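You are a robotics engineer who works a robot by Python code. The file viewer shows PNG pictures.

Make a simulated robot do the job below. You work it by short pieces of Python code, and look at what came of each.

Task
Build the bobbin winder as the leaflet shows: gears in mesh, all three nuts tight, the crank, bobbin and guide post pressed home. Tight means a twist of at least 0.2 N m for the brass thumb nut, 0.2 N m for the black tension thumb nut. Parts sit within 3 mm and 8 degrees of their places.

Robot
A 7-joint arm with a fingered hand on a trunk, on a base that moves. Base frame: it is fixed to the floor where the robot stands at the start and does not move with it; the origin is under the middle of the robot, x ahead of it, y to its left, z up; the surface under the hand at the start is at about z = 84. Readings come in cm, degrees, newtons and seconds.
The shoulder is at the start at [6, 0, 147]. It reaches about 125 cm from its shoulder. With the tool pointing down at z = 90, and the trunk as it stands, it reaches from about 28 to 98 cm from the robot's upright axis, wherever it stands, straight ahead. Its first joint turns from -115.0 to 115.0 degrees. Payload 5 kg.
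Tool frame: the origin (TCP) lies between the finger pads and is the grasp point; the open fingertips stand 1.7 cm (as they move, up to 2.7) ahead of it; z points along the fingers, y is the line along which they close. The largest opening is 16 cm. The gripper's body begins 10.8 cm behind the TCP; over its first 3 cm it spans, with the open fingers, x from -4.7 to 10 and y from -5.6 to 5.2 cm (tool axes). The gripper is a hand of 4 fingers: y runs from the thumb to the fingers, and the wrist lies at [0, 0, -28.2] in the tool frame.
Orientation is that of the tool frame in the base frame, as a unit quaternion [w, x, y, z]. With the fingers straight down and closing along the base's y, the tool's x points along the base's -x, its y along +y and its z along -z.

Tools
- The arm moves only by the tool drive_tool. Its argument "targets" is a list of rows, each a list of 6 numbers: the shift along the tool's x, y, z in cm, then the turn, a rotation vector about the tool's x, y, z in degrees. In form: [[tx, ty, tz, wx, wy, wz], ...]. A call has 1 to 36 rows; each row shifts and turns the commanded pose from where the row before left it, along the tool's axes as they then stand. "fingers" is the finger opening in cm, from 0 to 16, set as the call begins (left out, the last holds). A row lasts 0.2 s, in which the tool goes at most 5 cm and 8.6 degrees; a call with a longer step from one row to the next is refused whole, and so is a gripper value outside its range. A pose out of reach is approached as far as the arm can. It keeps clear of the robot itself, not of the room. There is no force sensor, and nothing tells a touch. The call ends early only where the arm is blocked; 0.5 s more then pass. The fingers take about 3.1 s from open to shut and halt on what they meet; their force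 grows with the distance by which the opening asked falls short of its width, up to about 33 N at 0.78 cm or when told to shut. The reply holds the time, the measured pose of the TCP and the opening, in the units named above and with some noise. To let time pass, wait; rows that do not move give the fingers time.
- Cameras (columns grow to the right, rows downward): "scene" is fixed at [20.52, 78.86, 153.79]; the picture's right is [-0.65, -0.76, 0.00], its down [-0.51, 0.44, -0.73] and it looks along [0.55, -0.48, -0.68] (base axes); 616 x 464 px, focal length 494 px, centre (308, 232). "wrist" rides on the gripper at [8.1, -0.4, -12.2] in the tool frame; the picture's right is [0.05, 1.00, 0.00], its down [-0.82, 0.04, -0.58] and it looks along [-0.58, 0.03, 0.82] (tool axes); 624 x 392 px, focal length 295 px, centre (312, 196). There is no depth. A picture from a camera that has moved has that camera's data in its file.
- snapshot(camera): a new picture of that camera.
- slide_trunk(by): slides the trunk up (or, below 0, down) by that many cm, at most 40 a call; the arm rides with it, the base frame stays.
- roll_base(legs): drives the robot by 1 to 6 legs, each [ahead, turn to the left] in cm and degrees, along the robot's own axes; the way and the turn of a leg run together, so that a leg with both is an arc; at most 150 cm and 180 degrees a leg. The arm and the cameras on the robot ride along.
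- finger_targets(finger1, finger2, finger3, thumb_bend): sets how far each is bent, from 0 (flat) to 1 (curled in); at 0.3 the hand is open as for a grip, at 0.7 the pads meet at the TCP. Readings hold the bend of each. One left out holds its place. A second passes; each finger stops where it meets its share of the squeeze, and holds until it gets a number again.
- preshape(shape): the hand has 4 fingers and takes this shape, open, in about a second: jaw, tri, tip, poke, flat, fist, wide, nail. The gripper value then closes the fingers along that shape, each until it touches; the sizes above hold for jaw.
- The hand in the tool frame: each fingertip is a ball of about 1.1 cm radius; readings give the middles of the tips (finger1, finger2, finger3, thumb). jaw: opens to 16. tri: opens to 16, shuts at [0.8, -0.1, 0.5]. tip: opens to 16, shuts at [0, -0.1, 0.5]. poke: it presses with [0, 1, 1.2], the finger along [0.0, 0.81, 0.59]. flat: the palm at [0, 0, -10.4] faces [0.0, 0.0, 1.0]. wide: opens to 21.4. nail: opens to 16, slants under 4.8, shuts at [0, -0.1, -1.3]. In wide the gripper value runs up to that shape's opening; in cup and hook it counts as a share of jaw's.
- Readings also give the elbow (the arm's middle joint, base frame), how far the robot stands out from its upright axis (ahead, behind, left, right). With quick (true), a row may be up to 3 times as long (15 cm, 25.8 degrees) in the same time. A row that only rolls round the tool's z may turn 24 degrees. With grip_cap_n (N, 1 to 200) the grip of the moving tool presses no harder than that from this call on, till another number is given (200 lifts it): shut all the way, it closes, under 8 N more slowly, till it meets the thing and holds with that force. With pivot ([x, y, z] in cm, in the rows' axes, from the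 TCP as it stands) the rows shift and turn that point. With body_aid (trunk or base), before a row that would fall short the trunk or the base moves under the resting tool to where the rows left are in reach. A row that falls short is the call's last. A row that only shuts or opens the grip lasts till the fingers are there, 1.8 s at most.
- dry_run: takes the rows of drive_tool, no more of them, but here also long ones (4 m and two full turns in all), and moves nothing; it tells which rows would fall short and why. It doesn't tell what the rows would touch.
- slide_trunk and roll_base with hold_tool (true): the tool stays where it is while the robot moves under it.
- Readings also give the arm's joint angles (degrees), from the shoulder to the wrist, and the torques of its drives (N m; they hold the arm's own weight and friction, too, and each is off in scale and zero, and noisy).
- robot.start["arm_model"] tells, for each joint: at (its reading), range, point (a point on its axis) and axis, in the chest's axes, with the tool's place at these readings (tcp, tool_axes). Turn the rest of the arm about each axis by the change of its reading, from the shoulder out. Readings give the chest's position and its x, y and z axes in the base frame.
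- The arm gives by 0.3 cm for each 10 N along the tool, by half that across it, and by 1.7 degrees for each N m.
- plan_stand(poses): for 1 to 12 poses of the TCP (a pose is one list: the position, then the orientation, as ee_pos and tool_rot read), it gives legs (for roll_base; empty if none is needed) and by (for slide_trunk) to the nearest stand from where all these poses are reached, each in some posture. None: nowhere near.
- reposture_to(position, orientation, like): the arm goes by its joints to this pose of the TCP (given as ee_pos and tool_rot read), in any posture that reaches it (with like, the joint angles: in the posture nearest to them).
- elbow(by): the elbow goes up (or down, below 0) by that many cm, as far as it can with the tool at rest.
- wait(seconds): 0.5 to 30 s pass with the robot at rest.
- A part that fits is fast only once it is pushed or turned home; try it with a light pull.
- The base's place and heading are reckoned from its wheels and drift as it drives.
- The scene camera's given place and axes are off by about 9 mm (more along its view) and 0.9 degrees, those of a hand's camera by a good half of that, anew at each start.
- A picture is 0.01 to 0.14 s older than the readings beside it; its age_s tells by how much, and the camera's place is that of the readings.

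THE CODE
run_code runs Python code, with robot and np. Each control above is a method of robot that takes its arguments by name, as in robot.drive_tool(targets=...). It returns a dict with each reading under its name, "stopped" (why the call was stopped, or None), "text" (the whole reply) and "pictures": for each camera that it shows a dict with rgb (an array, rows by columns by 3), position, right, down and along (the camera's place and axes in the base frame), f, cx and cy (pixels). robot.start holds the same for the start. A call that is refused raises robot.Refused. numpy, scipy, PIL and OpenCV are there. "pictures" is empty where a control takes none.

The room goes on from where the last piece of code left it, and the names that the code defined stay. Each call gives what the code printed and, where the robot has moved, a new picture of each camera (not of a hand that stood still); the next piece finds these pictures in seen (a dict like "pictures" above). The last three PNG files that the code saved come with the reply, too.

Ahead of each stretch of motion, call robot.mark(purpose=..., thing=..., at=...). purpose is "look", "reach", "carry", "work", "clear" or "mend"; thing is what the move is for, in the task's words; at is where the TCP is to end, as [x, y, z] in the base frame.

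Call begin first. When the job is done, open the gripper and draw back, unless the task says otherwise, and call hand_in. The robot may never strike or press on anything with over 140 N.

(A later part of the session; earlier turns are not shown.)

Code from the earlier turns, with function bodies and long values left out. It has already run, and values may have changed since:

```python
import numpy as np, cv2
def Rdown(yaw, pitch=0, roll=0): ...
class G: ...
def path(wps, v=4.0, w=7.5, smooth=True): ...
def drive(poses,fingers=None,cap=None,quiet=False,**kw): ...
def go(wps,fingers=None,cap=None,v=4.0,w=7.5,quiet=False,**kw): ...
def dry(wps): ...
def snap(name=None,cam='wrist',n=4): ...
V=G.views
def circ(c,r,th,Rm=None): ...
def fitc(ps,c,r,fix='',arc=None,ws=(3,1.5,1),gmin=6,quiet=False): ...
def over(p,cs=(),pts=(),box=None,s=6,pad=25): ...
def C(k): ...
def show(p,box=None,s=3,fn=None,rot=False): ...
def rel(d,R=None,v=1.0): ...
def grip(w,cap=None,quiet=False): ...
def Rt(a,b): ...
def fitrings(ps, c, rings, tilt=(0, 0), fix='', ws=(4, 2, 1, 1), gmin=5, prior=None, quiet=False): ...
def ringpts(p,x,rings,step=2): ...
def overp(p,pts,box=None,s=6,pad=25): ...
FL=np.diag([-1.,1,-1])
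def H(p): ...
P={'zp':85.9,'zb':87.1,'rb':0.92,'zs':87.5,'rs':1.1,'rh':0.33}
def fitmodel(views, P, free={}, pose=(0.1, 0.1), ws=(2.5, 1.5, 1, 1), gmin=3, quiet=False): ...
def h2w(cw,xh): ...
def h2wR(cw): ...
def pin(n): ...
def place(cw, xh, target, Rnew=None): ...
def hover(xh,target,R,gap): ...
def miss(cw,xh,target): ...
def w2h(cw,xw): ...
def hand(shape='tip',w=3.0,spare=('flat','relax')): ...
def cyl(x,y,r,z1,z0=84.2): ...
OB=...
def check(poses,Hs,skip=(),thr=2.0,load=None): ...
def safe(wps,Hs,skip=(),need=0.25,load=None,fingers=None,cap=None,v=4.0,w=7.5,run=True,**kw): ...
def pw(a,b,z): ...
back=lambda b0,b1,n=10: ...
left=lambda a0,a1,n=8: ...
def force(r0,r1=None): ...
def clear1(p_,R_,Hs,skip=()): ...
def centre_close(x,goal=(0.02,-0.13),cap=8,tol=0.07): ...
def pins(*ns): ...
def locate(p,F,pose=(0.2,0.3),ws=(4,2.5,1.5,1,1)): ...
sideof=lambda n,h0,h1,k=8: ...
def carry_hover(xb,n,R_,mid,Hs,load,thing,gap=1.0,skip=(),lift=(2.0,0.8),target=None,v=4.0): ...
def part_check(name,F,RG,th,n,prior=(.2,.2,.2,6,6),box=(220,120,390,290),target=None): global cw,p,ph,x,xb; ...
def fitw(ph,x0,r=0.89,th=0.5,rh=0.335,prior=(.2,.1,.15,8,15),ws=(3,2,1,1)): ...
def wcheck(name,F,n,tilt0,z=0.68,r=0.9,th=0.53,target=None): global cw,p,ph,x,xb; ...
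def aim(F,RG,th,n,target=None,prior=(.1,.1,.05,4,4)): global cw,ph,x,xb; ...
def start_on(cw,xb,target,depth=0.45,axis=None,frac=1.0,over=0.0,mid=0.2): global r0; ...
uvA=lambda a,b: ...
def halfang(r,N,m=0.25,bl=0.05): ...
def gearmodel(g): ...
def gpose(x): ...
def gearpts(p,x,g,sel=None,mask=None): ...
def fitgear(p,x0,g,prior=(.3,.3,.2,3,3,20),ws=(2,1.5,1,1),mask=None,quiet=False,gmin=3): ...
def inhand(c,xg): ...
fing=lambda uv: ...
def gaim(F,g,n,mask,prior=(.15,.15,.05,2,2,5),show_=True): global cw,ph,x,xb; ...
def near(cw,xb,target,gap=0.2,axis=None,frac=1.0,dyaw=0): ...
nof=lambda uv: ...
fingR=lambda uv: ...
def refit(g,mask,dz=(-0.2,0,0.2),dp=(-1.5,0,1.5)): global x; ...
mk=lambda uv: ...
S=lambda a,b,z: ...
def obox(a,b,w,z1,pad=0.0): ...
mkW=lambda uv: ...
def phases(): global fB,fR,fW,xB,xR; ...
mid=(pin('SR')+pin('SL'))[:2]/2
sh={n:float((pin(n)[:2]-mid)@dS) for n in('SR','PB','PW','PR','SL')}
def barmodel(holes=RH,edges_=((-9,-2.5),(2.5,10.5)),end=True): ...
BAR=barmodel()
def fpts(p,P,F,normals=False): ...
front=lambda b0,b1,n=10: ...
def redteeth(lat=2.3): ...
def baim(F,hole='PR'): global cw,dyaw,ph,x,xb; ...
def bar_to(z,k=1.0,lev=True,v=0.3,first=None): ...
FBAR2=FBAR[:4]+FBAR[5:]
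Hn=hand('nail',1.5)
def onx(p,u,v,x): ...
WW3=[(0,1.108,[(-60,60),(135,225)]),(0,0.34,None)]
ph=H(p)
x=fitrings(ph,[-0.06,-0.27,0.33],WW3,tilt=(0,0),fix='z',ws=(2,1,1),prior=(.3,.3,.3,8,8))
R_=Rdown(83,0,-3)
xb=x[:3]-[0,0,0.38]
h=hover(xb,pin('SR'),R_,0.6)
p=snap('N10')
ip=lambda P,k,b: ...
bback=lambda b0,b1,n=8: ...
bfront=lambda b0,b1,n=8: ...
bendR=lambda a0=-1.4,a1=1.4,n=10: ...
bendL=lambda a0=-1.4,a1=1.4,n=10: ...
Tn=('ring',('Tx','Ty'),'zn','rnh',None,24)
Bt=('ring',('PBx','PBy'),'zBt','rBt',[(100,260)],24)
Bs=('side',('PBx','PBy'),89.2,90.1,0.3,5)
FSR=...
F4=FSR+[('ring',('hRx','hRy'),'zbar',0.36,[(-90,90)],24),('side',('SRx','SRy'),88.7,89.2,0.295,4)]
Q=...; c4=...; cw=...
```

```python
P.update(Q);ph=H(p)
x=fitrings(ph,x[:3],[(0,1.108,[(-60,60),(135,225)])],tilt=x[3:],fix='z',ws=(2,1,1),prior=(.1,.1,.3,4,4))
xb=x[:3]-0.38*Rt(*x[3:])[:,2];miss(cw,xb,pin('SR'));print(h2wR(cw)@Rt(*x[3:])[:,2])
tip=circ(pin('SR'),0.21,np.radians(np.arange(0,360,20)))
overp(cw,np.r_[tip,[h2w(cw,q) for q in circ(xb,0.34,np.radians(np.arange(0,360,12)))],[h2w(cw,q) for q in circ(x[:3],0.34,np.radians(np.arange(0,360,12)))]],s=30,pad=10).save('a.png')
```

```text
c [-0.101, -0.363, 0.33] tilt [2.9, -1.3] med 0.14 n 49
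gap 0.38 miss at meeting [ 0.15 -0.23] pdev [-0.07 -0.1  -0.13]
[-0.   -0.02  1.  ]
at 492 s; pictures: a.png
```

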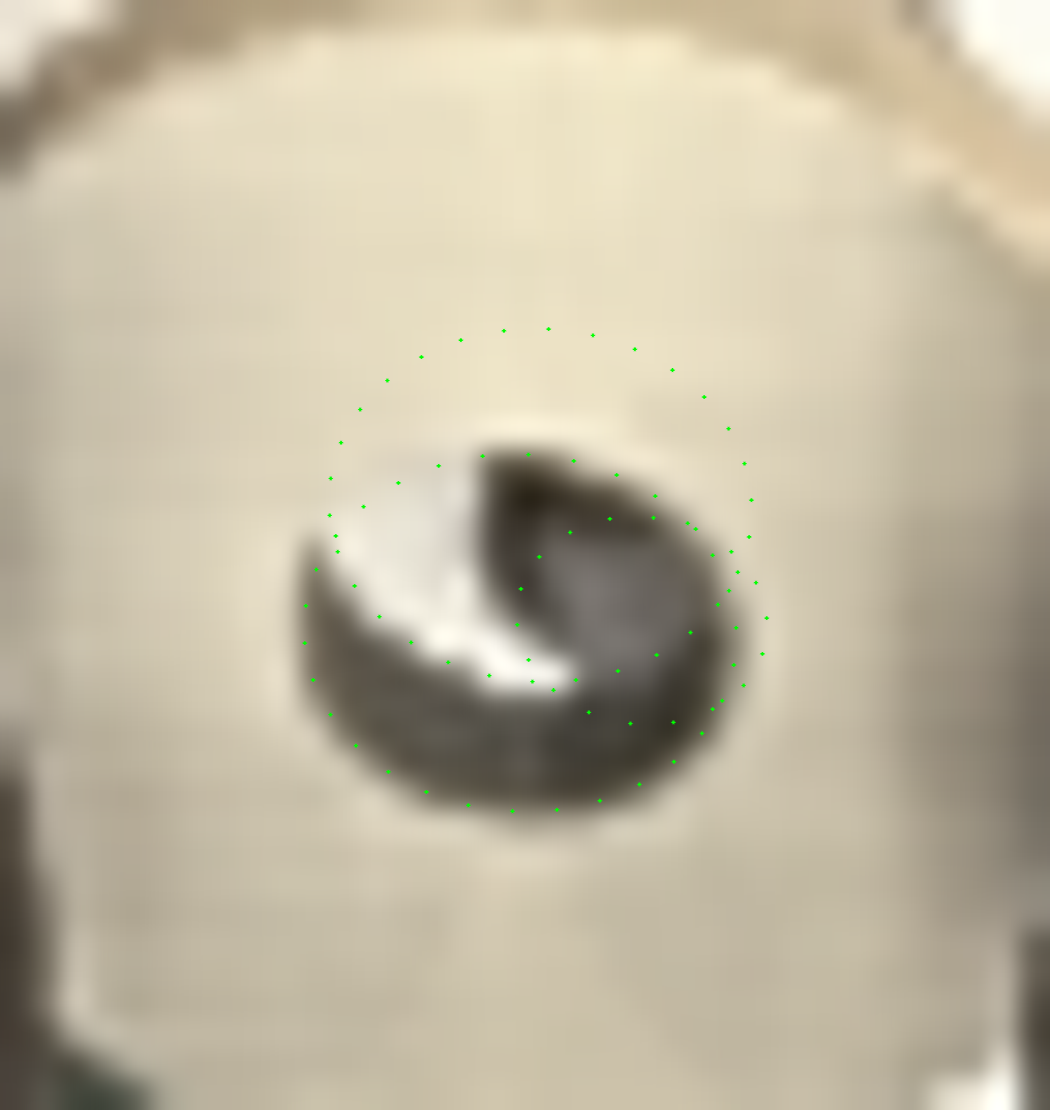

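```python
WWo=[(0,1.108,[(-60,60),(135,225)])]
def wwaim(name,F,n):
    global p,cw,ph,x,xb
    p=snap(name);cw=locate(p,F);ph=H(p)
    x=fitrings(ph,x[:3],WWo,tilt=x[3:],fix='z',ws=(2,1,1),prior=(.1,.1,.3,4,4))
    xb=x[:3]-0.38*Rt(*x[3:])[:,2];miss(cw,xb,pin(n));print('axis',h2wR(cw)@Rt(*x[3:])[:,2],'foot',h2w(cw,xb)-pin(n))
    tip=circ(pin(n),0.21,np.radians(np.arange(0,360,20)))
    overp(cw,np.r_[tip,[h2w(cw,q) for q in circ(xb,0.34,np.radians(np.arange(0,360,12)))],[h2w(cw,q) for q in ringpts(ph,x,WWo)]],s=16,pad=10).save('a.png')
near(cw,xb,pin('SR'),gap=0.2);wwaim('N11',FSR,'SR')
```

```text
t 493.0 tcp [101.63  42.36  90.49] dev [-0.03  0.03  0.04] rot [-0.07 -0.01 -0.14] ee-dev [-0.01  0.12  0.03] grip 1.2 
view [0.0, -0.132, -0.17, 0.243, -0.013, -0.152] sd [0.02, 0.01, 0.02, 0.05, 0.07, 0.02]
c [-0.105, -0.345, 0.33] tilt [1.8, -1.4] med 0.14 n 49
gap 0.23 miss at meeting [0.07 0.06] pdev [-0.   -0.05 -0.09]
axis [-0.02 -0.02  1.  ] foot [ 0.03 -0.09  0.23]
at 493 s; pictures: scene, wrist, a.png
```

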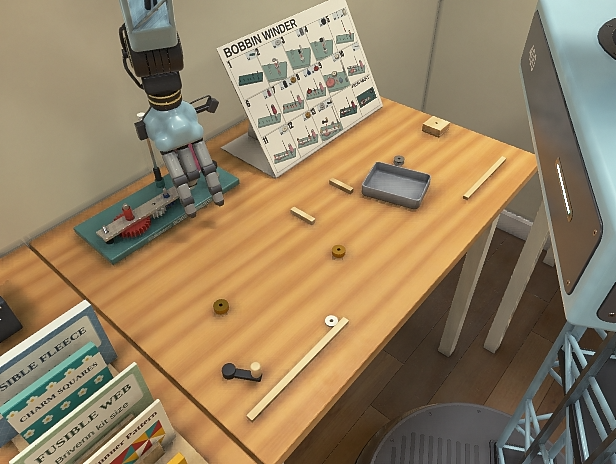

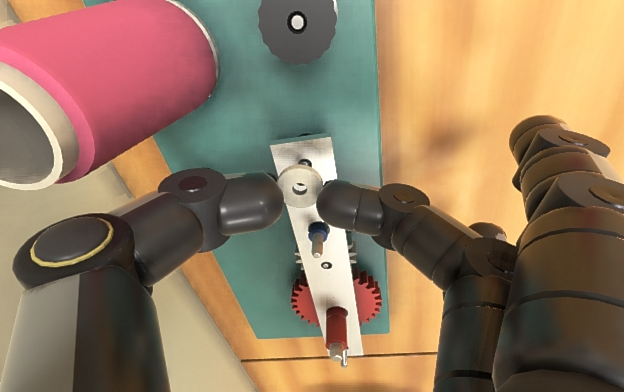

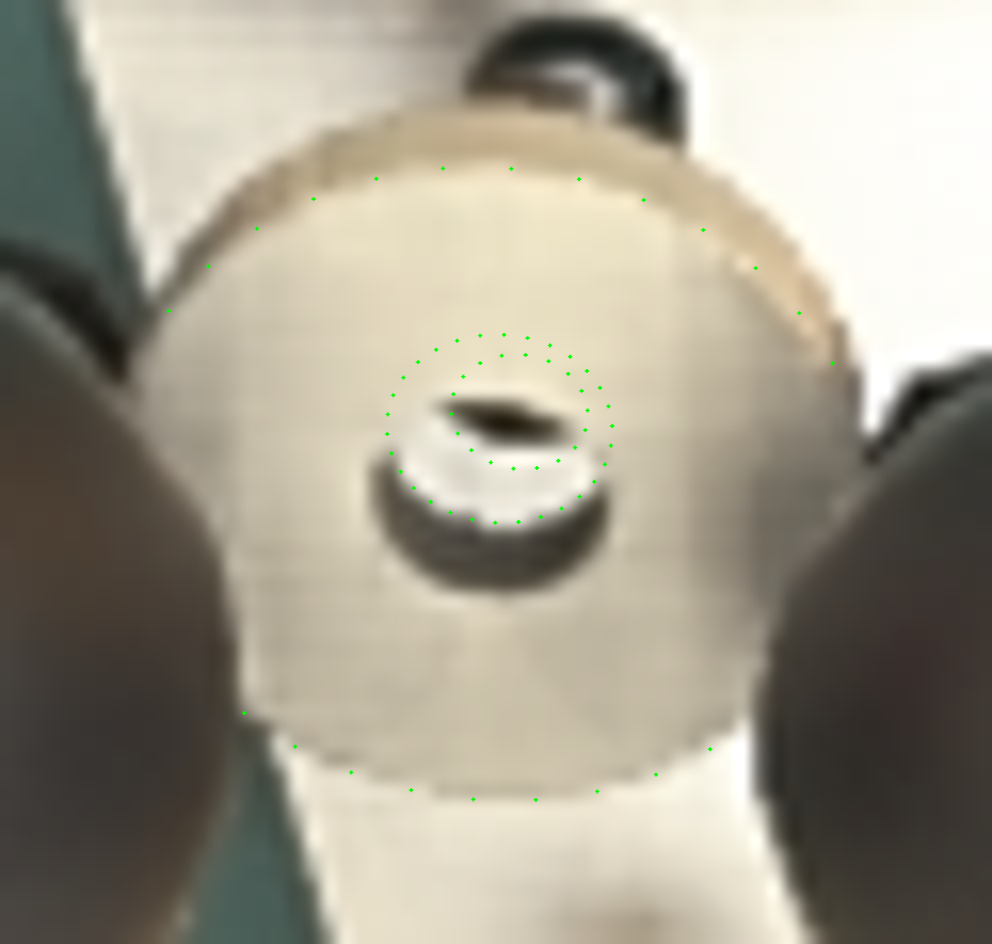

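```python
r0=G.last
go([rel([-0.04,0.02,-0.3],v=0.15),rel([-0.04,0.02,-0.75],v=0.18)]);print(force(r0))
wwaim('N12',FSR,'SR')
```

```text
t 494.8 tcp [101.55  42.2   89.65] dev [-0.07 -0.15 -0.05] rot [-0.07 -0.08 -0.09] ee-dev [0.06 0.02 0.  ] grip 1.22 
[ 0.   0.4 -1.1]
view [0.055, -0.004, -0.098, 0.208, -0.012, -0.165] sd [0.02, 0.01, 0.02, 0.06, 0.08, 0.02]
c [-0.22, -0.347, 0.33] tilt [-1.1, -20.6] med 0.22 n 49
gap -0.52 miss at meeting [-0.05 -0.46] pdev [ 0.01 -0.11 -0.12]
axis [-0.11 -0.34  0.93] foot [ 0.03 -0.12 -0.52]
at 495 s; pictures: scene, wrist, a.png
```

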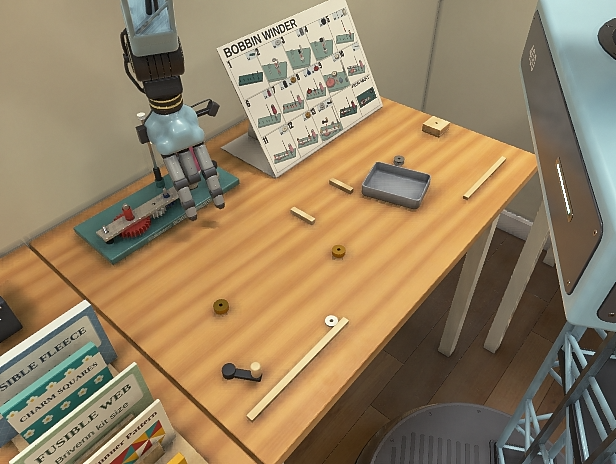

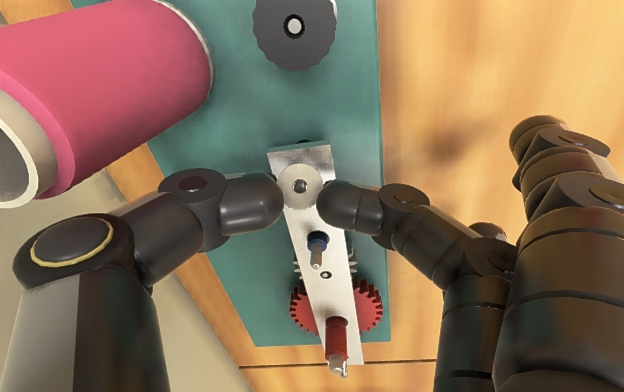

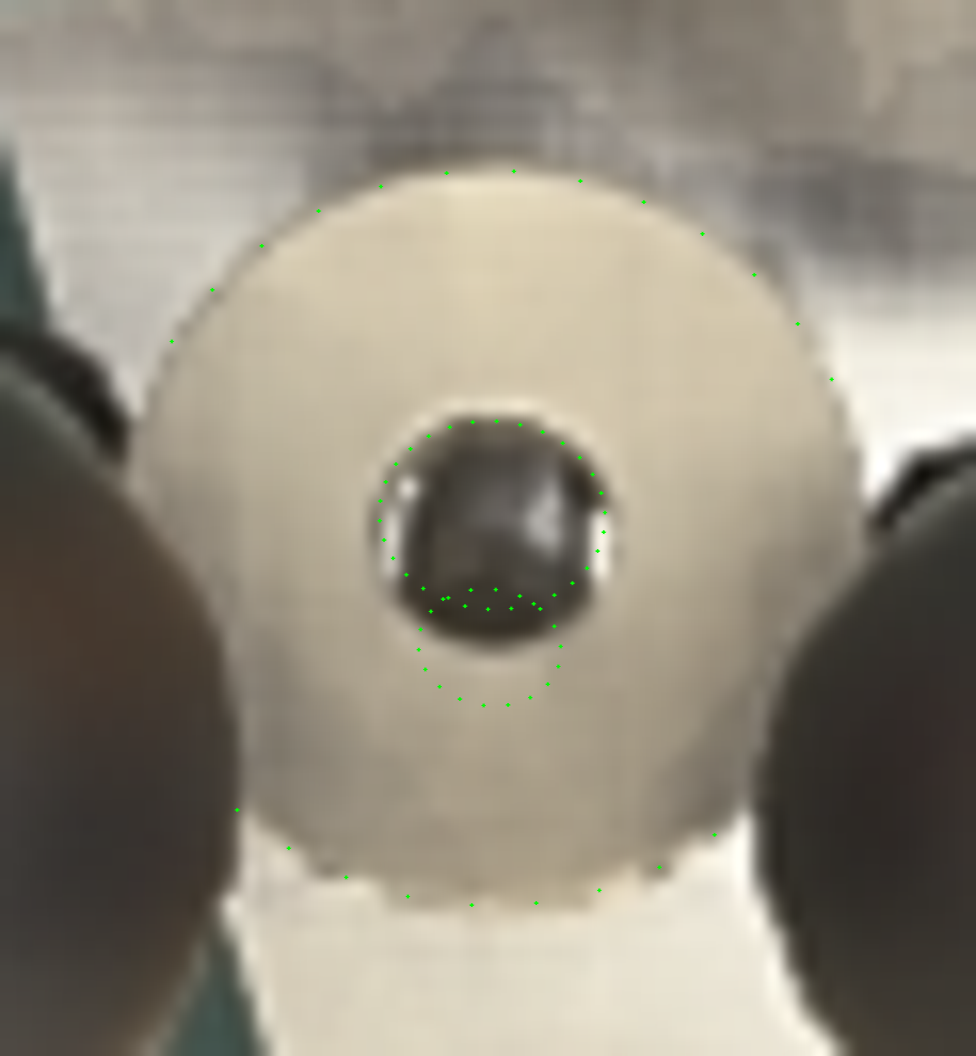

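```python
for z in (0.33,0.5,0.7,0.9):
    y=fitrings(ph,[x[0]-(z-0.33)*0.68,x[1],z],[(0,1.108,[(-80,80),(130,230)]),(0,0.35,None)],tilt=x[3:],fix='z',ws=(2,1,1))
    print(z,'top',h2w(cw,y[:3])-pin('SR'),'foot',h2w(cw,y[:3]-0.38*Rt(*y[3:])[:,2])-pin('SR'))
y=fitrings(ph,x[:3],[(0,1.108,[(-80,80),(130,230)]),(0,0.35,None)],tilt=x[3:],ws=(2,1,1))
show(p,(265,150,340,225),13,'a.png');print(G.last['fingertips'],V['N11']['read']['fingertips'])
```

```text
c [-0.269, -0.345, 0.33] tilt [-0.5, -47.2] med 0.17 n 89
0.33 top [-0.02 -0.3  -0.17] foot [ 0.03 -0.02 -0.42]
c [-0.359, -0.342, 0.5] tilt [4.9, -13.7] med 0.39 n 89
0.5 top [-0.05 -0.39  0.  ] foot [-0.05 -0.3  -0.36]
c [-0.474, -0.361, 0.7] tilt [0.1, -12.2] med 0.51 n 89
0.7 top [-0.05 -0.5   0.2 ] foot [-0.02 -0.42 -0.17]
c [-0.609, -0.352, 0.9] tilt [0.8, -9.0] med 0.50 n 88
0.9 top [-0.09 -0.64  0.4 ] foot [-0.07 -0.58  0.03]
c [-0.314, -0.348, 0.394] tilt [0.0, -48.9] med 0.15 n 89
[[2.98, 9.99, 0.22], [-0.06, 1.5, -1.24], [-2.96, 9.87, 0.13], [-0.03, -2.26, -1.31]] [[2.98, 9.99, 0.22], [-0.06, 1.5, -1.24], [-2.96, 9.87, 0.13], [-0.03, -2.26, -1.31]]
at 495 s; pictures: a.png
```

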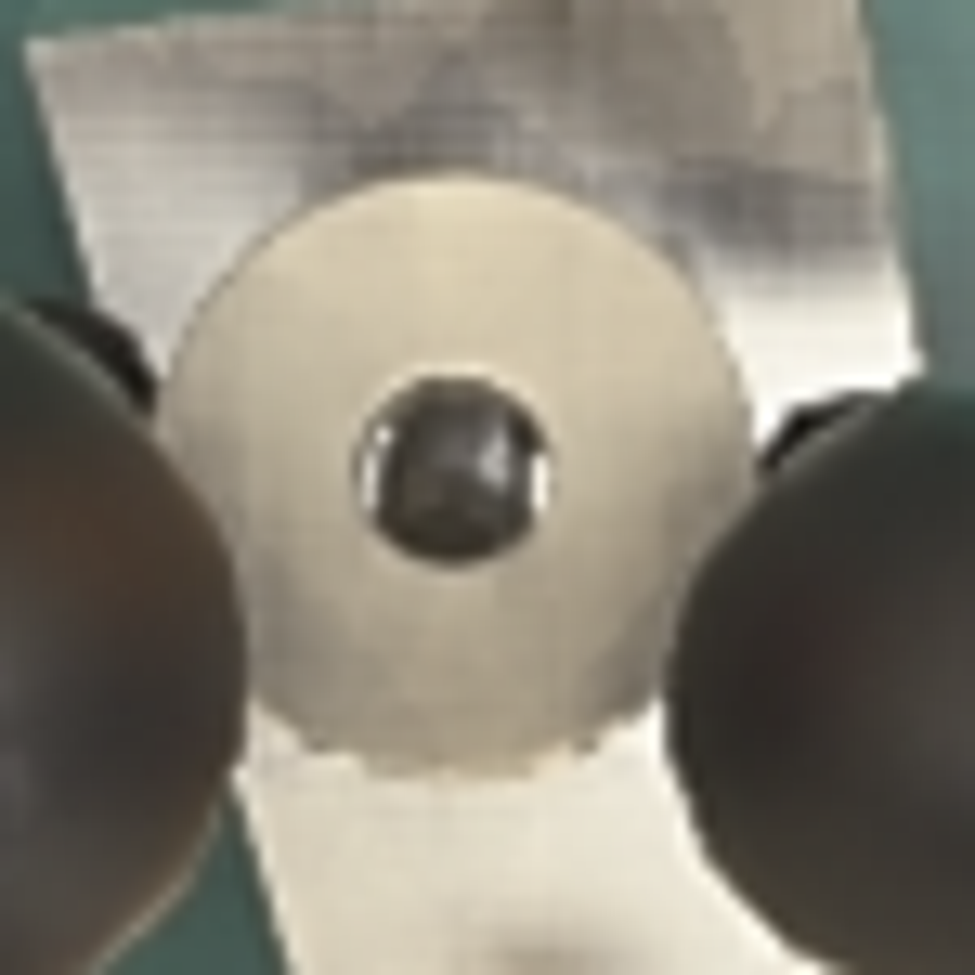

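```python
robot.mark(purpose='mend',thing='white washer',at=(G.p+[0.02,0.22,0.08]).round(1).tolist())
r0=G.last;go([rel([0.02,0.2,0.07],v=0.06)]);print(force(r0))
p=snap('N13');cw=locate(p,FSR);ph=H(p);show(p,(265,150,340,225),13,'a.png')
for t in (-10,-45):
    y=fitrings(ph,[-0.15,-0.35,0.37],[(0,1.108,[(-80,80),(130,230)])],tilt=(0,t),fix='z',ws=(3,2,1,1));print('top',h2w(cw,y[:3])-pin('SR'),'mid',h2w(cw,y[:3]-0.19*Rt(*y[3:])[:,2])-pin('SR'))
```

```text
t 496.4 tcp [101.57  42.47  89.87] dev [-0.07 -0.08  0.1 ] rot [-0.16 -0.08 -0.07] ee-dev [-0.02  0.02  0.15] grip 1.14 
[-1.6  0.9  2.5]
view [-0.031, -0.075, -0.133, 0.301, -0.018, -0.196] sd [0.02, 0.01, 0.02, 0.06, 0.08, 0.02]
c [-0.33, -0.371, 0.37] tilt [-0.2, -22.0] med 0.25 n 53
top [-0.07 -0.15  0.08] mid [-0.05 -0.08 -0.09]
c [-0.373, -0.368, 0.37] tilt [-1.4, -45.9] med 0.24 n 53
top [-0.08 -0.19  0.08] mid [-0.05 -0.05 -0.05]
at 496 s; pictures: scene, wrist, a.png
```

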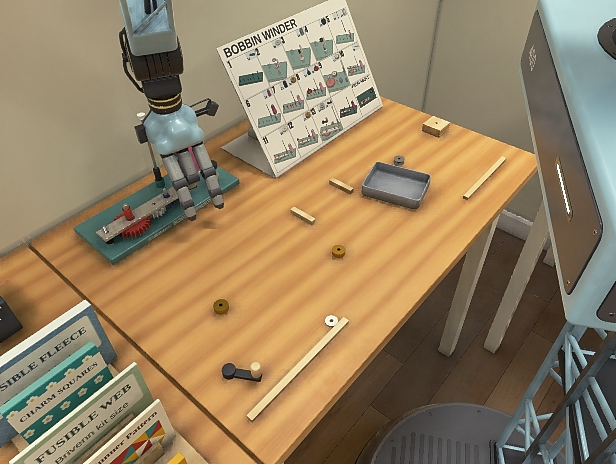

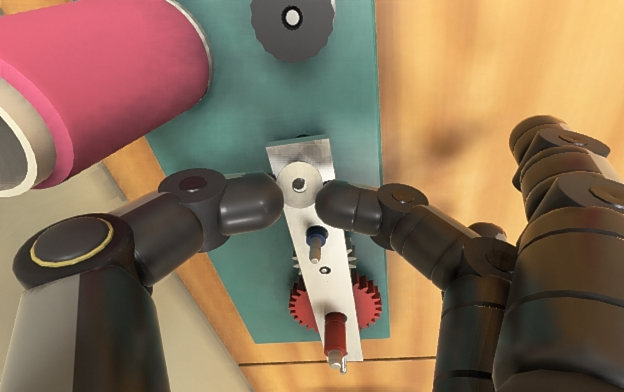

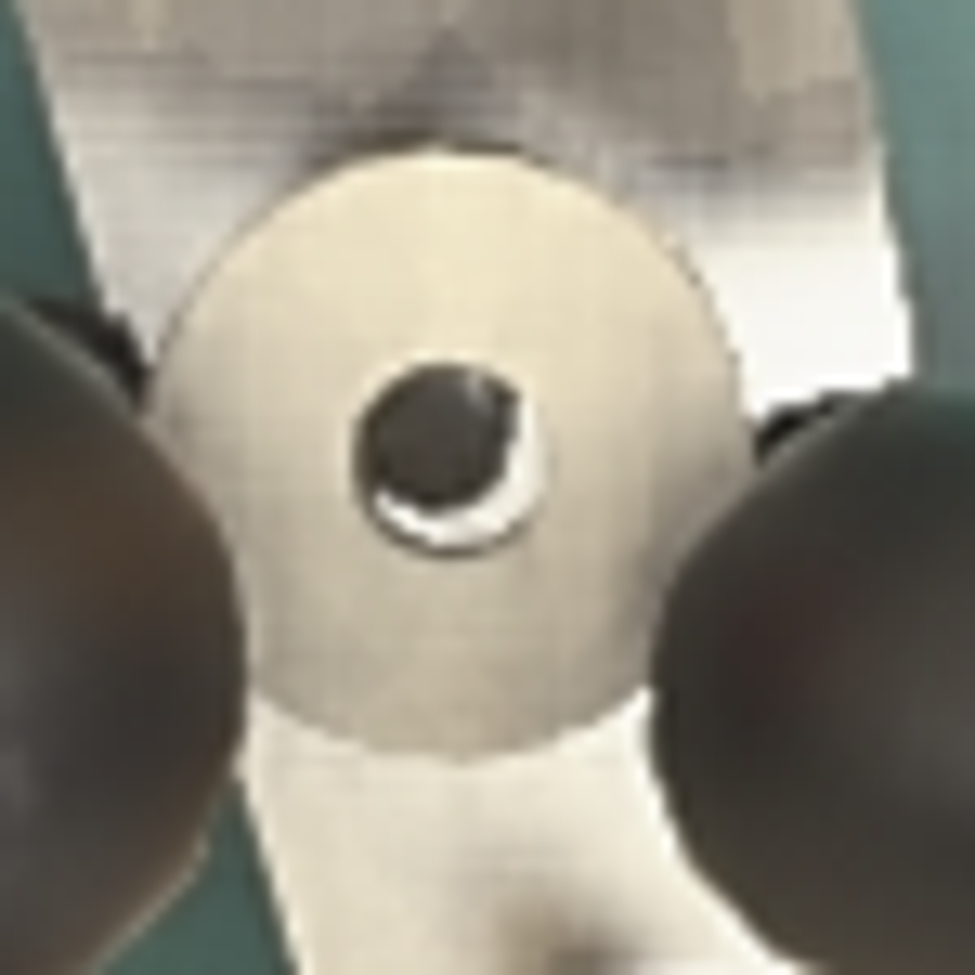

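```python
robot.mark(purpose='carry',thing='white washer',at=(G.p+[0.03,0.03,-1.2]).round(1).tolist())
r0=G.last;go([rel([0.03,0.04,-0.4],v=0.1)]);print(force(r0))
p=snap('N14');cw=locate(p,FSR);ph=H(p);show(p,(265,150,340,225),13,'a.png')
for t in (-5,-45):
    y=fitrings(ph,[-0.3,-0.35,0.37],[(0,1.108,[(-80,80),(130,230)])],tilt=(0,t),fix='z',ws=(3,2,1,1));print('top',h2w(cw,y[:3])-pin('SR'),'mid',h2w(cw,y[:3]-0.19*Rt(*y[3:])[:,2])-pin('SR'))
```

```text
t 497.9 tcp [101.68  42.67  89.45] dev [0.01 0.08 0.08] rot [-0.12 -0.12 -0.09] ee-dev [0.01 0.09 0.05] grip 1.13 
[-1.  -1.1 -2.1]
view [-0.061, -0.15, -0.232, 0.23, 0.077, -0.176] sd [0.02, 0.01, 0.02, 0.06, 0.08, 0.02]
c [-0.242, -0.347, 0.37] tilt [0.8, -13.9] med 0.15 n 53
top [-0.02  0.05 -0.46] mid [-0.01  0.1  -0.64]
c [-0.31, -0.343, 0.37] tilt [-1.8, -54.0] med 0.17 n 52
top [-0.04 -0.01 -0.46] mid [-0.01  0.14 -0.57]
at 498 s; pictures: scene, wrist, a.png
```

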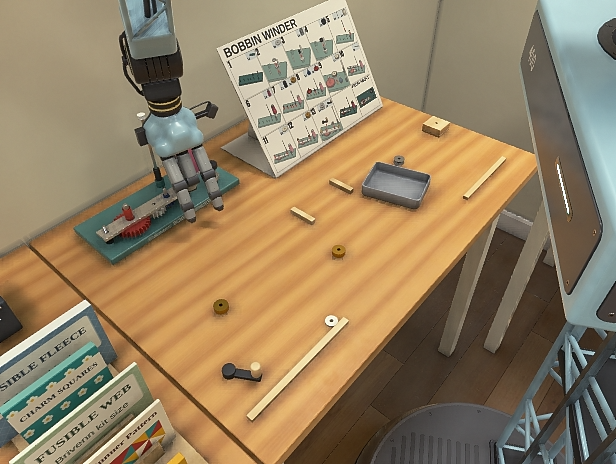

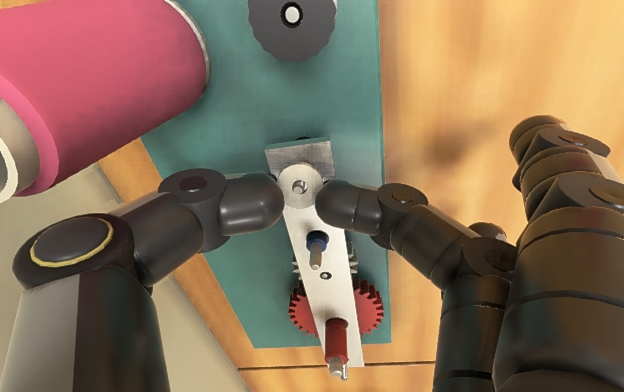

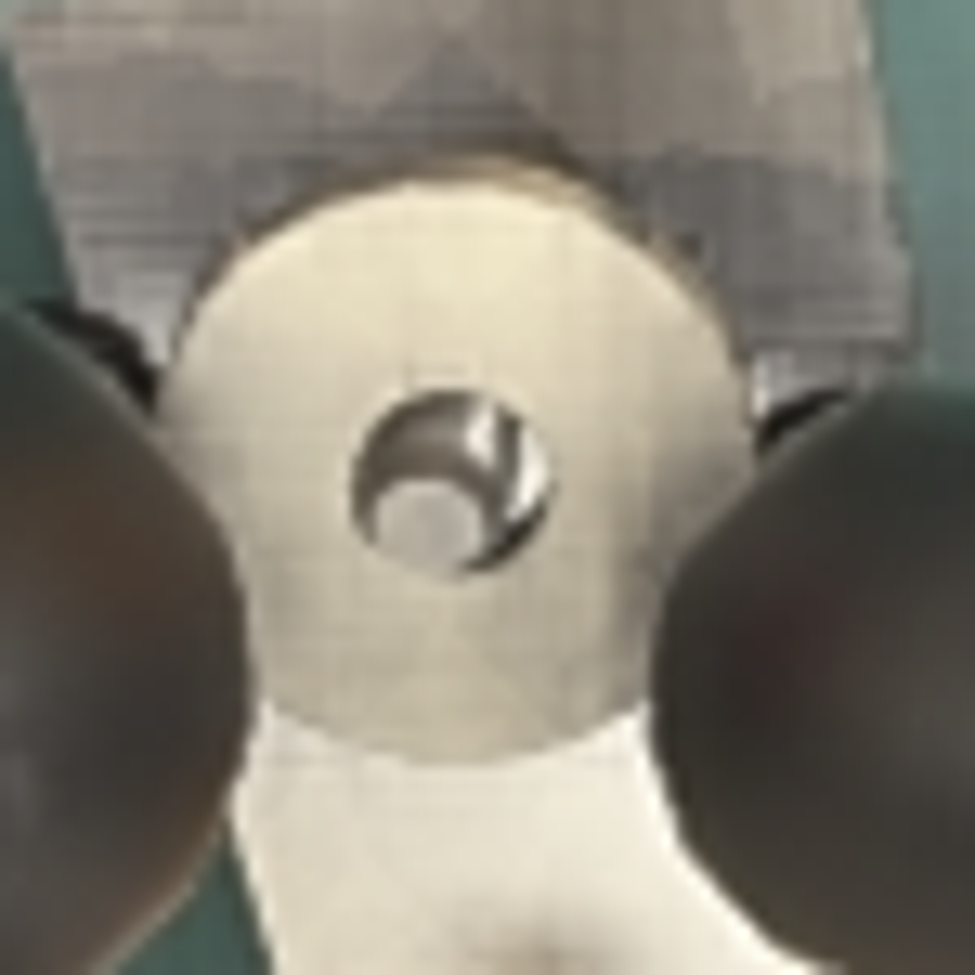

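```python
print(h2w(cw,[0,0,0]))
r0=G.last;go([rel([0.02,-0.04,-0.5],v=0.15)]);print(force(r0))
robot.mark(purpose='clear',thing='white washer',at=(G.p+[-5,0,4]).round(1).tolist())
grip(1.9)
p=snap('N15');cw=locate(p,FSR);ph=H(p);show(p,(255,135,350,225),11,'a.png')
y=fitrings(cw,np.r_[pin('SR')[:2],88.85],[(0,1.108,[(-70,70),(130,230)])],ws=(3,2,1,1),prior=(.1,.1,1,10,10));print(h2w(cw,[0,0,0]))
```

```text
[101.63  42.56  89.25]
t 499.3 tcp [101.6   42.53  88.68] dev [-0.08 -0.01 -0.19] rot [-0.15 -0.05 -0.1 ] ee-dev [ 0.    0.14 -0.2 ] grip 1.11 
[ 1.  -1.7 -0.5]
t 500.8 tcp [101.6   42.52  88.68] dev [-0.09 -0.03 -0.19] rot [-0.12 -0.1  -0.12] ee-dev [-0.01  0.13 -0.2 ] grip 1.85 
tips [0.0, 1.98, -1.05] [0.07, -2.22, -1.37]
view [0.035, -0.014, -0.037, 0.251, 0.053, -0.152] sd [0.01, 0.01, 0.02, 0.05, 0.07, 0.02]
c [102.032, 42.323, 88.609] tilt [1.0, -0.4] med 0.11 n 55
[101.64  42.55  88.67]
at 501 s; pictures: scene, wrist, a.png
```

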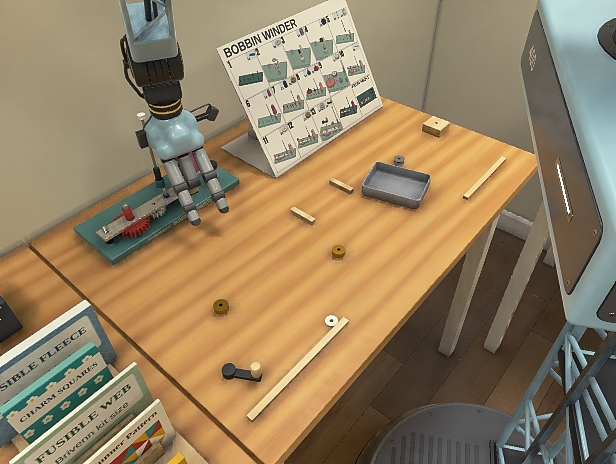

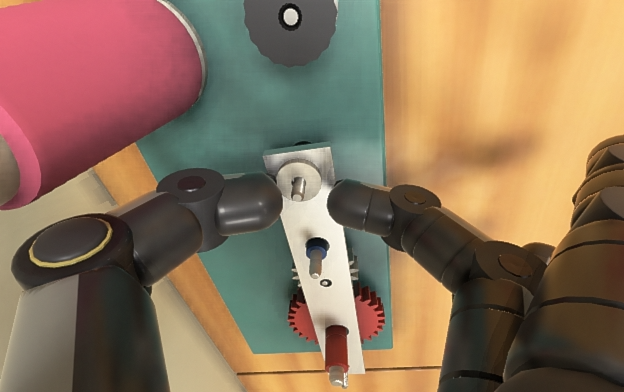

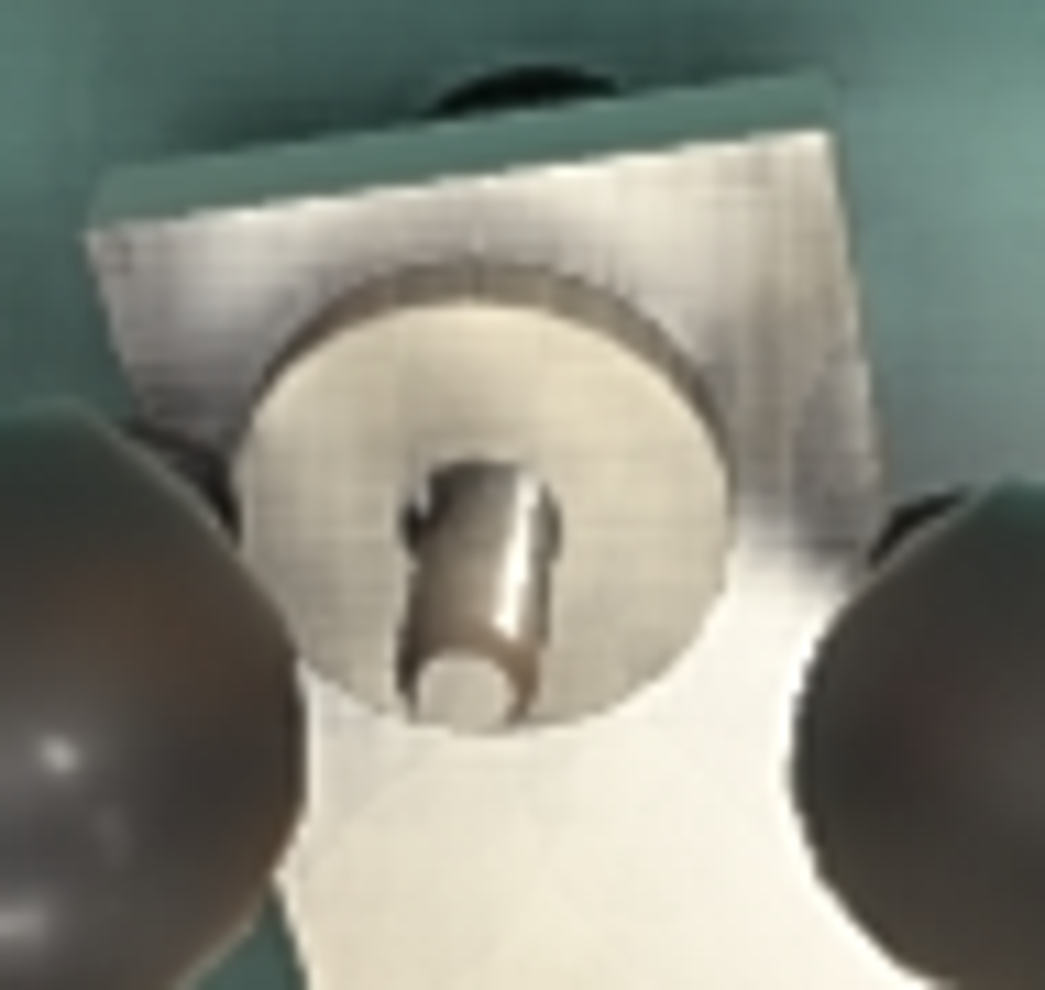

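```python
P['zww']=88.8
SRt=('ring',('SRx','SRy'),'SRz','SRt',[(-60,60),(100,260)],24);SRs=('side',('SRx','SRy'),89.1,89.85,0.295,5)
Q,_=fitmodel([(C('N15'),FSR+[SRt,SRs])],P,free={'SRx':0.1,'SRy':0.1,'SRz':0.1},pose=(0.2,0.3),ws=(3,2,1,1))
OB['wwR']=cyl(P['SRx'],P['SRy'],1.11,88.85)
t4=np.array([57.7,41.6,84.5]);R_=Rdown(186)
h=t4+[0,0,1.9]-R_@FL@np.array([0,-0.27,0])-np.array([-0.1,0.1,0.15])
W=[rel([0,0,2.0],v=1.2),(G.p+[-8,0,4.5],Rdown(84),3.5),(h+[3,0,3.5],R_,4),(h+[0,0,1.0],R_,2.5),(h,R_,1.2)]
ps=path(W);print(check(ps,hand('nail',3.2,('flat',)),skip=(('bar','pinch'),('wwR','pinch'),('SR','pinch'))));print(len(ps));print(dry(ps) if False else '')
```

```text
{'SRx': (np.float64(101.96), np.float64(0.013)), 'SRy': (np.float64(42.192), np.float64(0.052)), 'SRz': (np.float64(90.057), np.float64(0.073))}
view [0.035, -0.013, -0.036, 0.248, 0.05, -0.152] sd [0.01, 0.01, 0.02, 0.05, 0.07, 0.02]
clear: post2/pinch 0.6@0, sleeve/pinch 0.9@0, eyelet/body 1.0@1, cone/pinch 1.1@0, post2/body 1.4@0, rail/pinch 1.6@22, eyelet/pinch 1.6@1, spR/pinch 1.8@0 of 23
0.6495063273301533
23

at 501 s; pictures: none, as the robot has not moved
```

```python
P.update(Q);dry(W)
drive(ps[:4],quiet=True) if False else None
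robot.mark(purpose='mend',thing='white washer',at=h.round(1).tolist())
drive(ps,fingers=3.2)
p=snap('N16');c=C(p);ph=H(p);print(G.last['joint angles'])
b=fitc(ph,w2h(c,t4),1.108,fix='r',arc=[(-130,130)],ws=(6,4,2,1,1));print(h2w(c,b[:3]));over(ph,[b],s=8,pad=50).save('a.png')
```

```text
every row is in reach
fingertips at the last pose, as now bent (base frame): [[62.0, 29.4, 87.9], [57.9, 39.4, 87.5], [56.0, 29.0, 87.8], [57.5, 43.7, 87.8]]
t 505.7 tcp [57.84 41.42 86.53] dev [0.01 0.19 0.28] rot [-0.09  0.21 -0.21] ee-dev [0.1  0.33 0.41] grip 2.87 
[33.1, 76.0, 16.9, 135.1, -149.6, 34.3, -115.1]
c [0.237, -0.237, -2.237] r 1.108 med 0.06 n 53
[57.57 41.63 84.29]
at 506 s; pictures: scene, wrist, a.png
```

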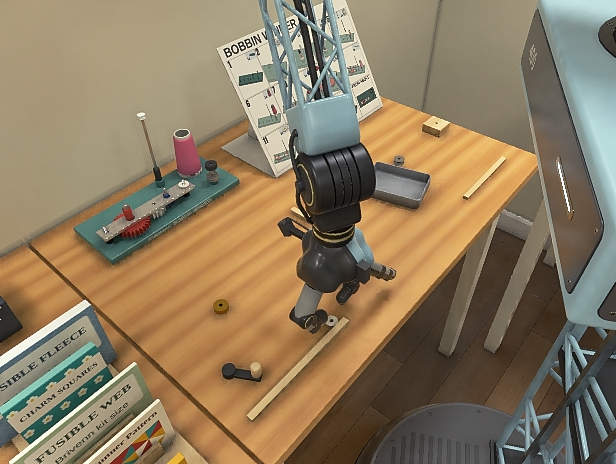

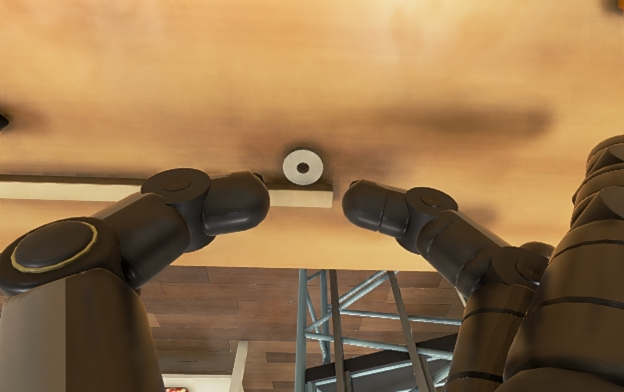

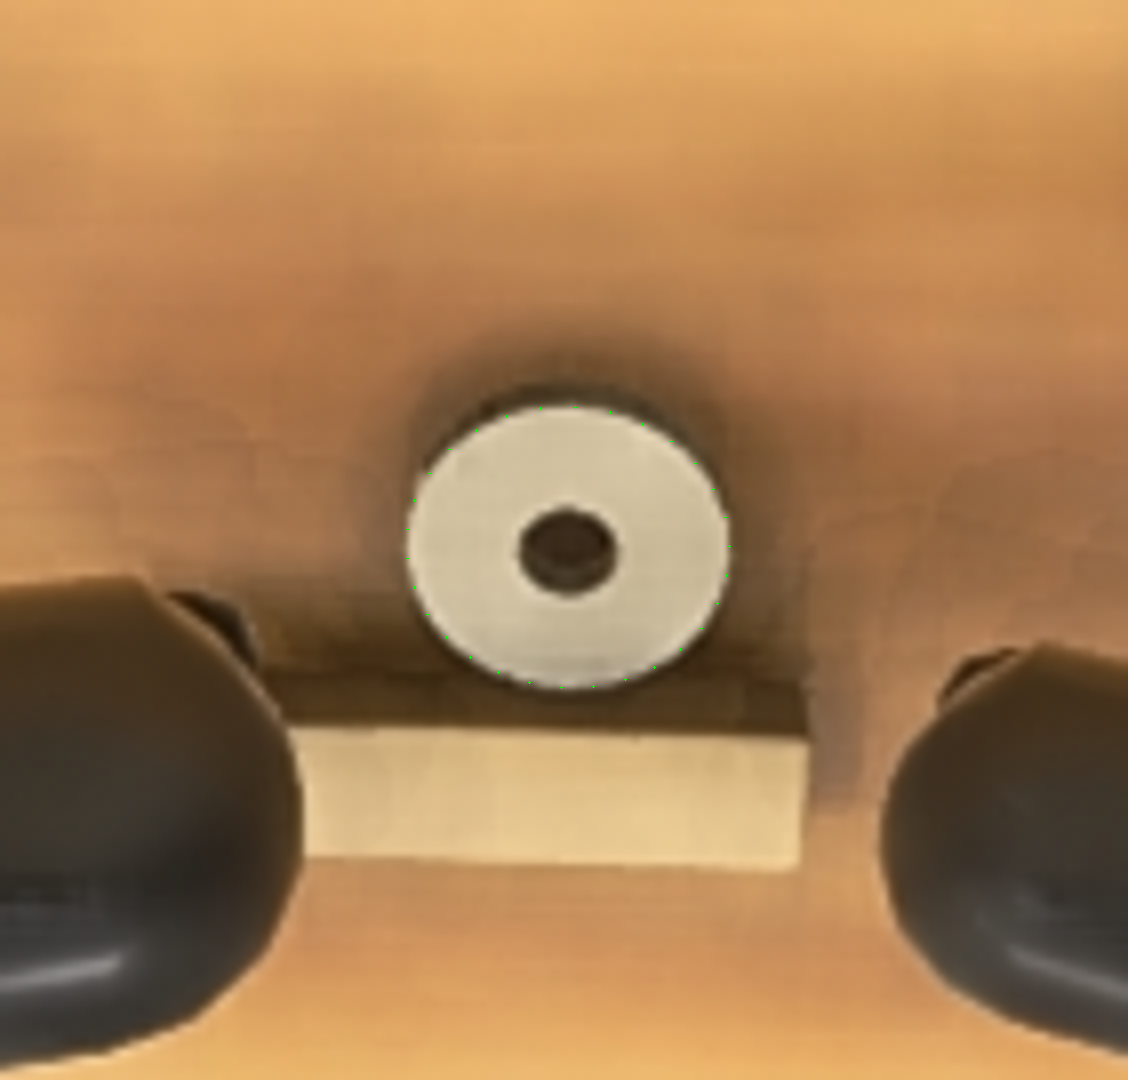

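```python
b=fitc(ph,w2h(c,[57.69,41.62,84.47]),1.108,fix='z',arc=[(-130,130)],ws=(2,1,1));t4=h2w(c,b[:3]);print(t4)
r0=G.last
pn,Rn=place(c,[0.05,-0.3,0.18],t4,G.R);robot.mark(purpose='reach',thing='white washer',at=pn.round(1).tolist())
go([(pn+[0,0,1.0],Rn,1.2),(pn,Rn,0.35)]);print(force(r0))
p=snap('N17');c=C(p);ph=H(p)
b=fitc(ph,[0.05,-0.3,0.2],b[3],fix='r',arc=[(-130,130)],ws=(4,2,1,1));print(h2w(c,b[:3]),G.last['fingertips']);over(ph,[b],s=8,pad=50).save('a.png')
```

```text
c [0.135, -0.237, -2.062] r 1.094 med 0.06 n 53
[57.68 41.64 84.47]
t 507.4 tcp [57.56 41.28 84.32] dev [-0.18  0.12  0.31] rot [-0.13  0.26 -0.29] ee-dev [-0.    0.15  0.16] grip 2.87 
[ 0.2  0.1 -3.9]
c [-0.057, -0.329, 0.275] r 1.094 med 0.09 n 53
[57.58 41.61 84.59] [[3.04, 12.37, -1.35], [0.0, 2.71, -1.04], [-2.99, 12.21, -1.2], [-0.03, -2.78, -1.4]]
at 507 s; pictures: scene, wrist, a.png
```

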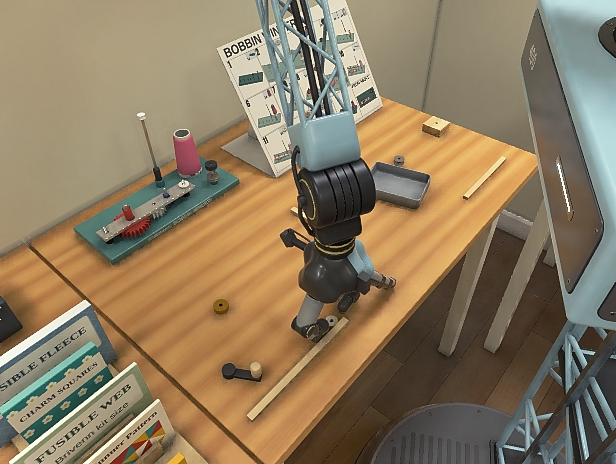

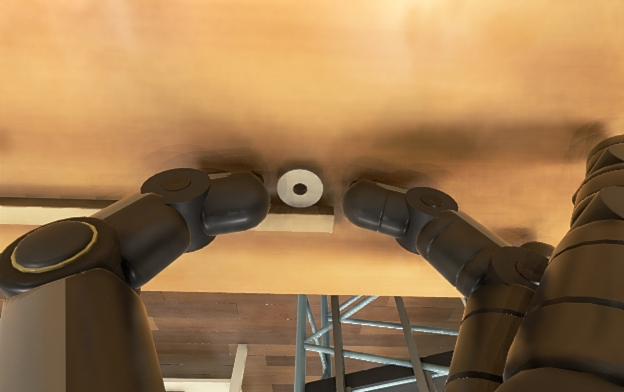

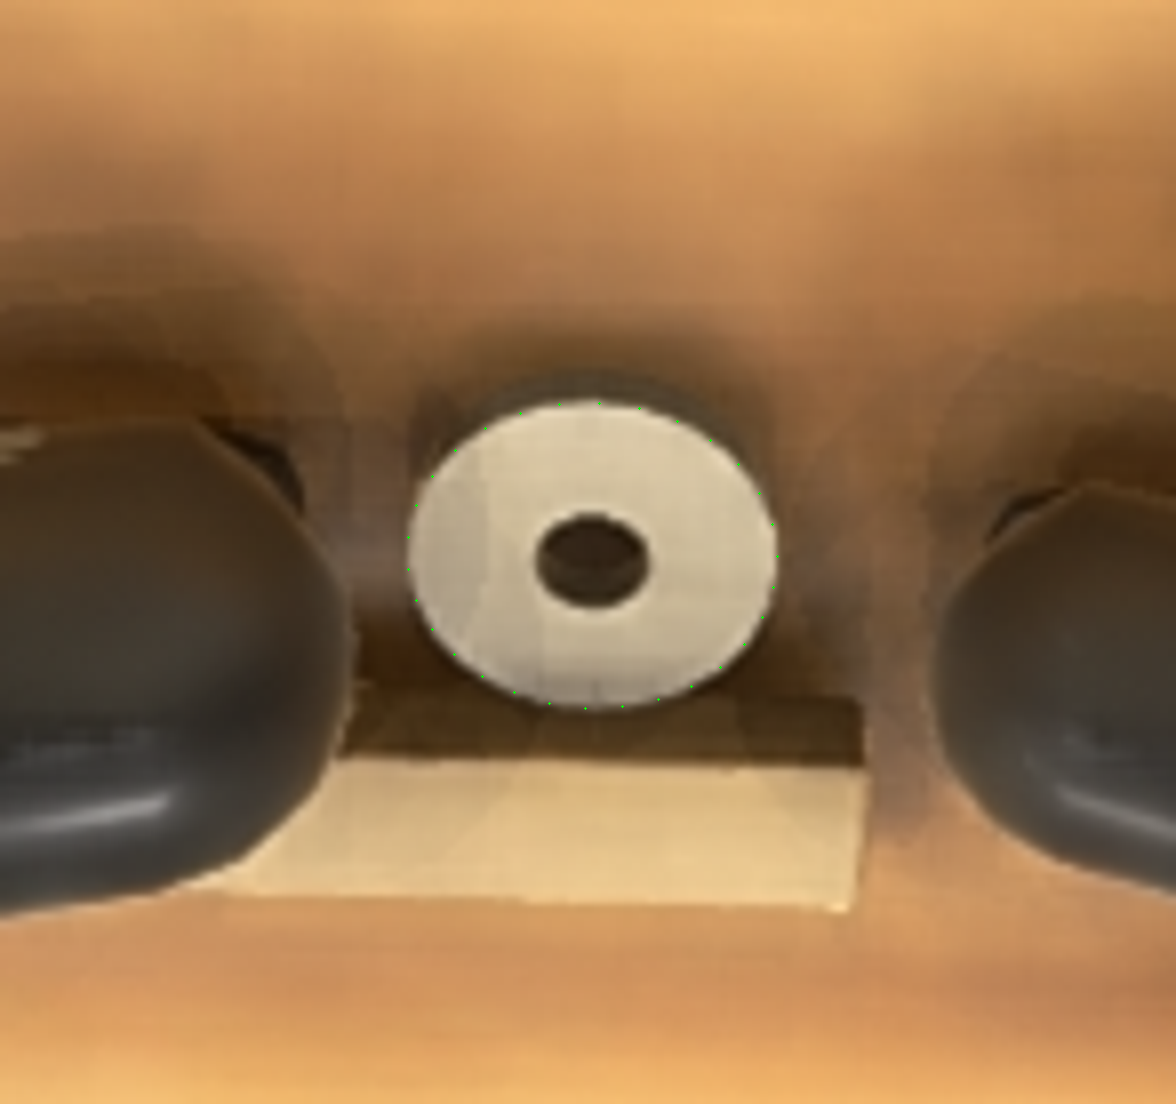

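```python
r=grip(0,5);OB.pop('w4',None)
if r['grip_width']>1.0:
    robot.mark(purpose='carry',thing='white washer',at=[99.6,60.6,90.6])
    r=go([rel([0.15,0,2.4],v=0.8)])
p=snap('N18');ph=H(p)
WW3=[(0,1.10,[(-60,60),(135,225)]),(0,0.34,None)]
x=fitrings(ph,[-0.05,-0.27,0.27],WW3,ws=(3,2,1,1),prior=(.3,.3,.1,8,8))
overp(ph,ringpts(ph,x,WW3,1),s=10,pad=30).save('a.png');print(r['fingertips'])
```

```text
t 509.1 tcp [57.56 41.27 84.31] dev [-0.18  0.12  0.3 ] rot [-0.14  0.25 -0.3 ] ee-dev [-0.    0.15  0.15] grip 0.21 
tips [0.04, 0.8, -1.3] [-0.01, -1.59, -1.52]
c [-0.105, -0.382, 0.308] tilt [12.6, 1.4] med 0.48 n 64
[[2.99, 12.09, -1.1], [0.04, 0.8, -1.3], [-2.94, 12.01, -0.97], [-0.01, -1.59, -1.52]]
at 509 s; pictures: scene, wrist, a.png
```

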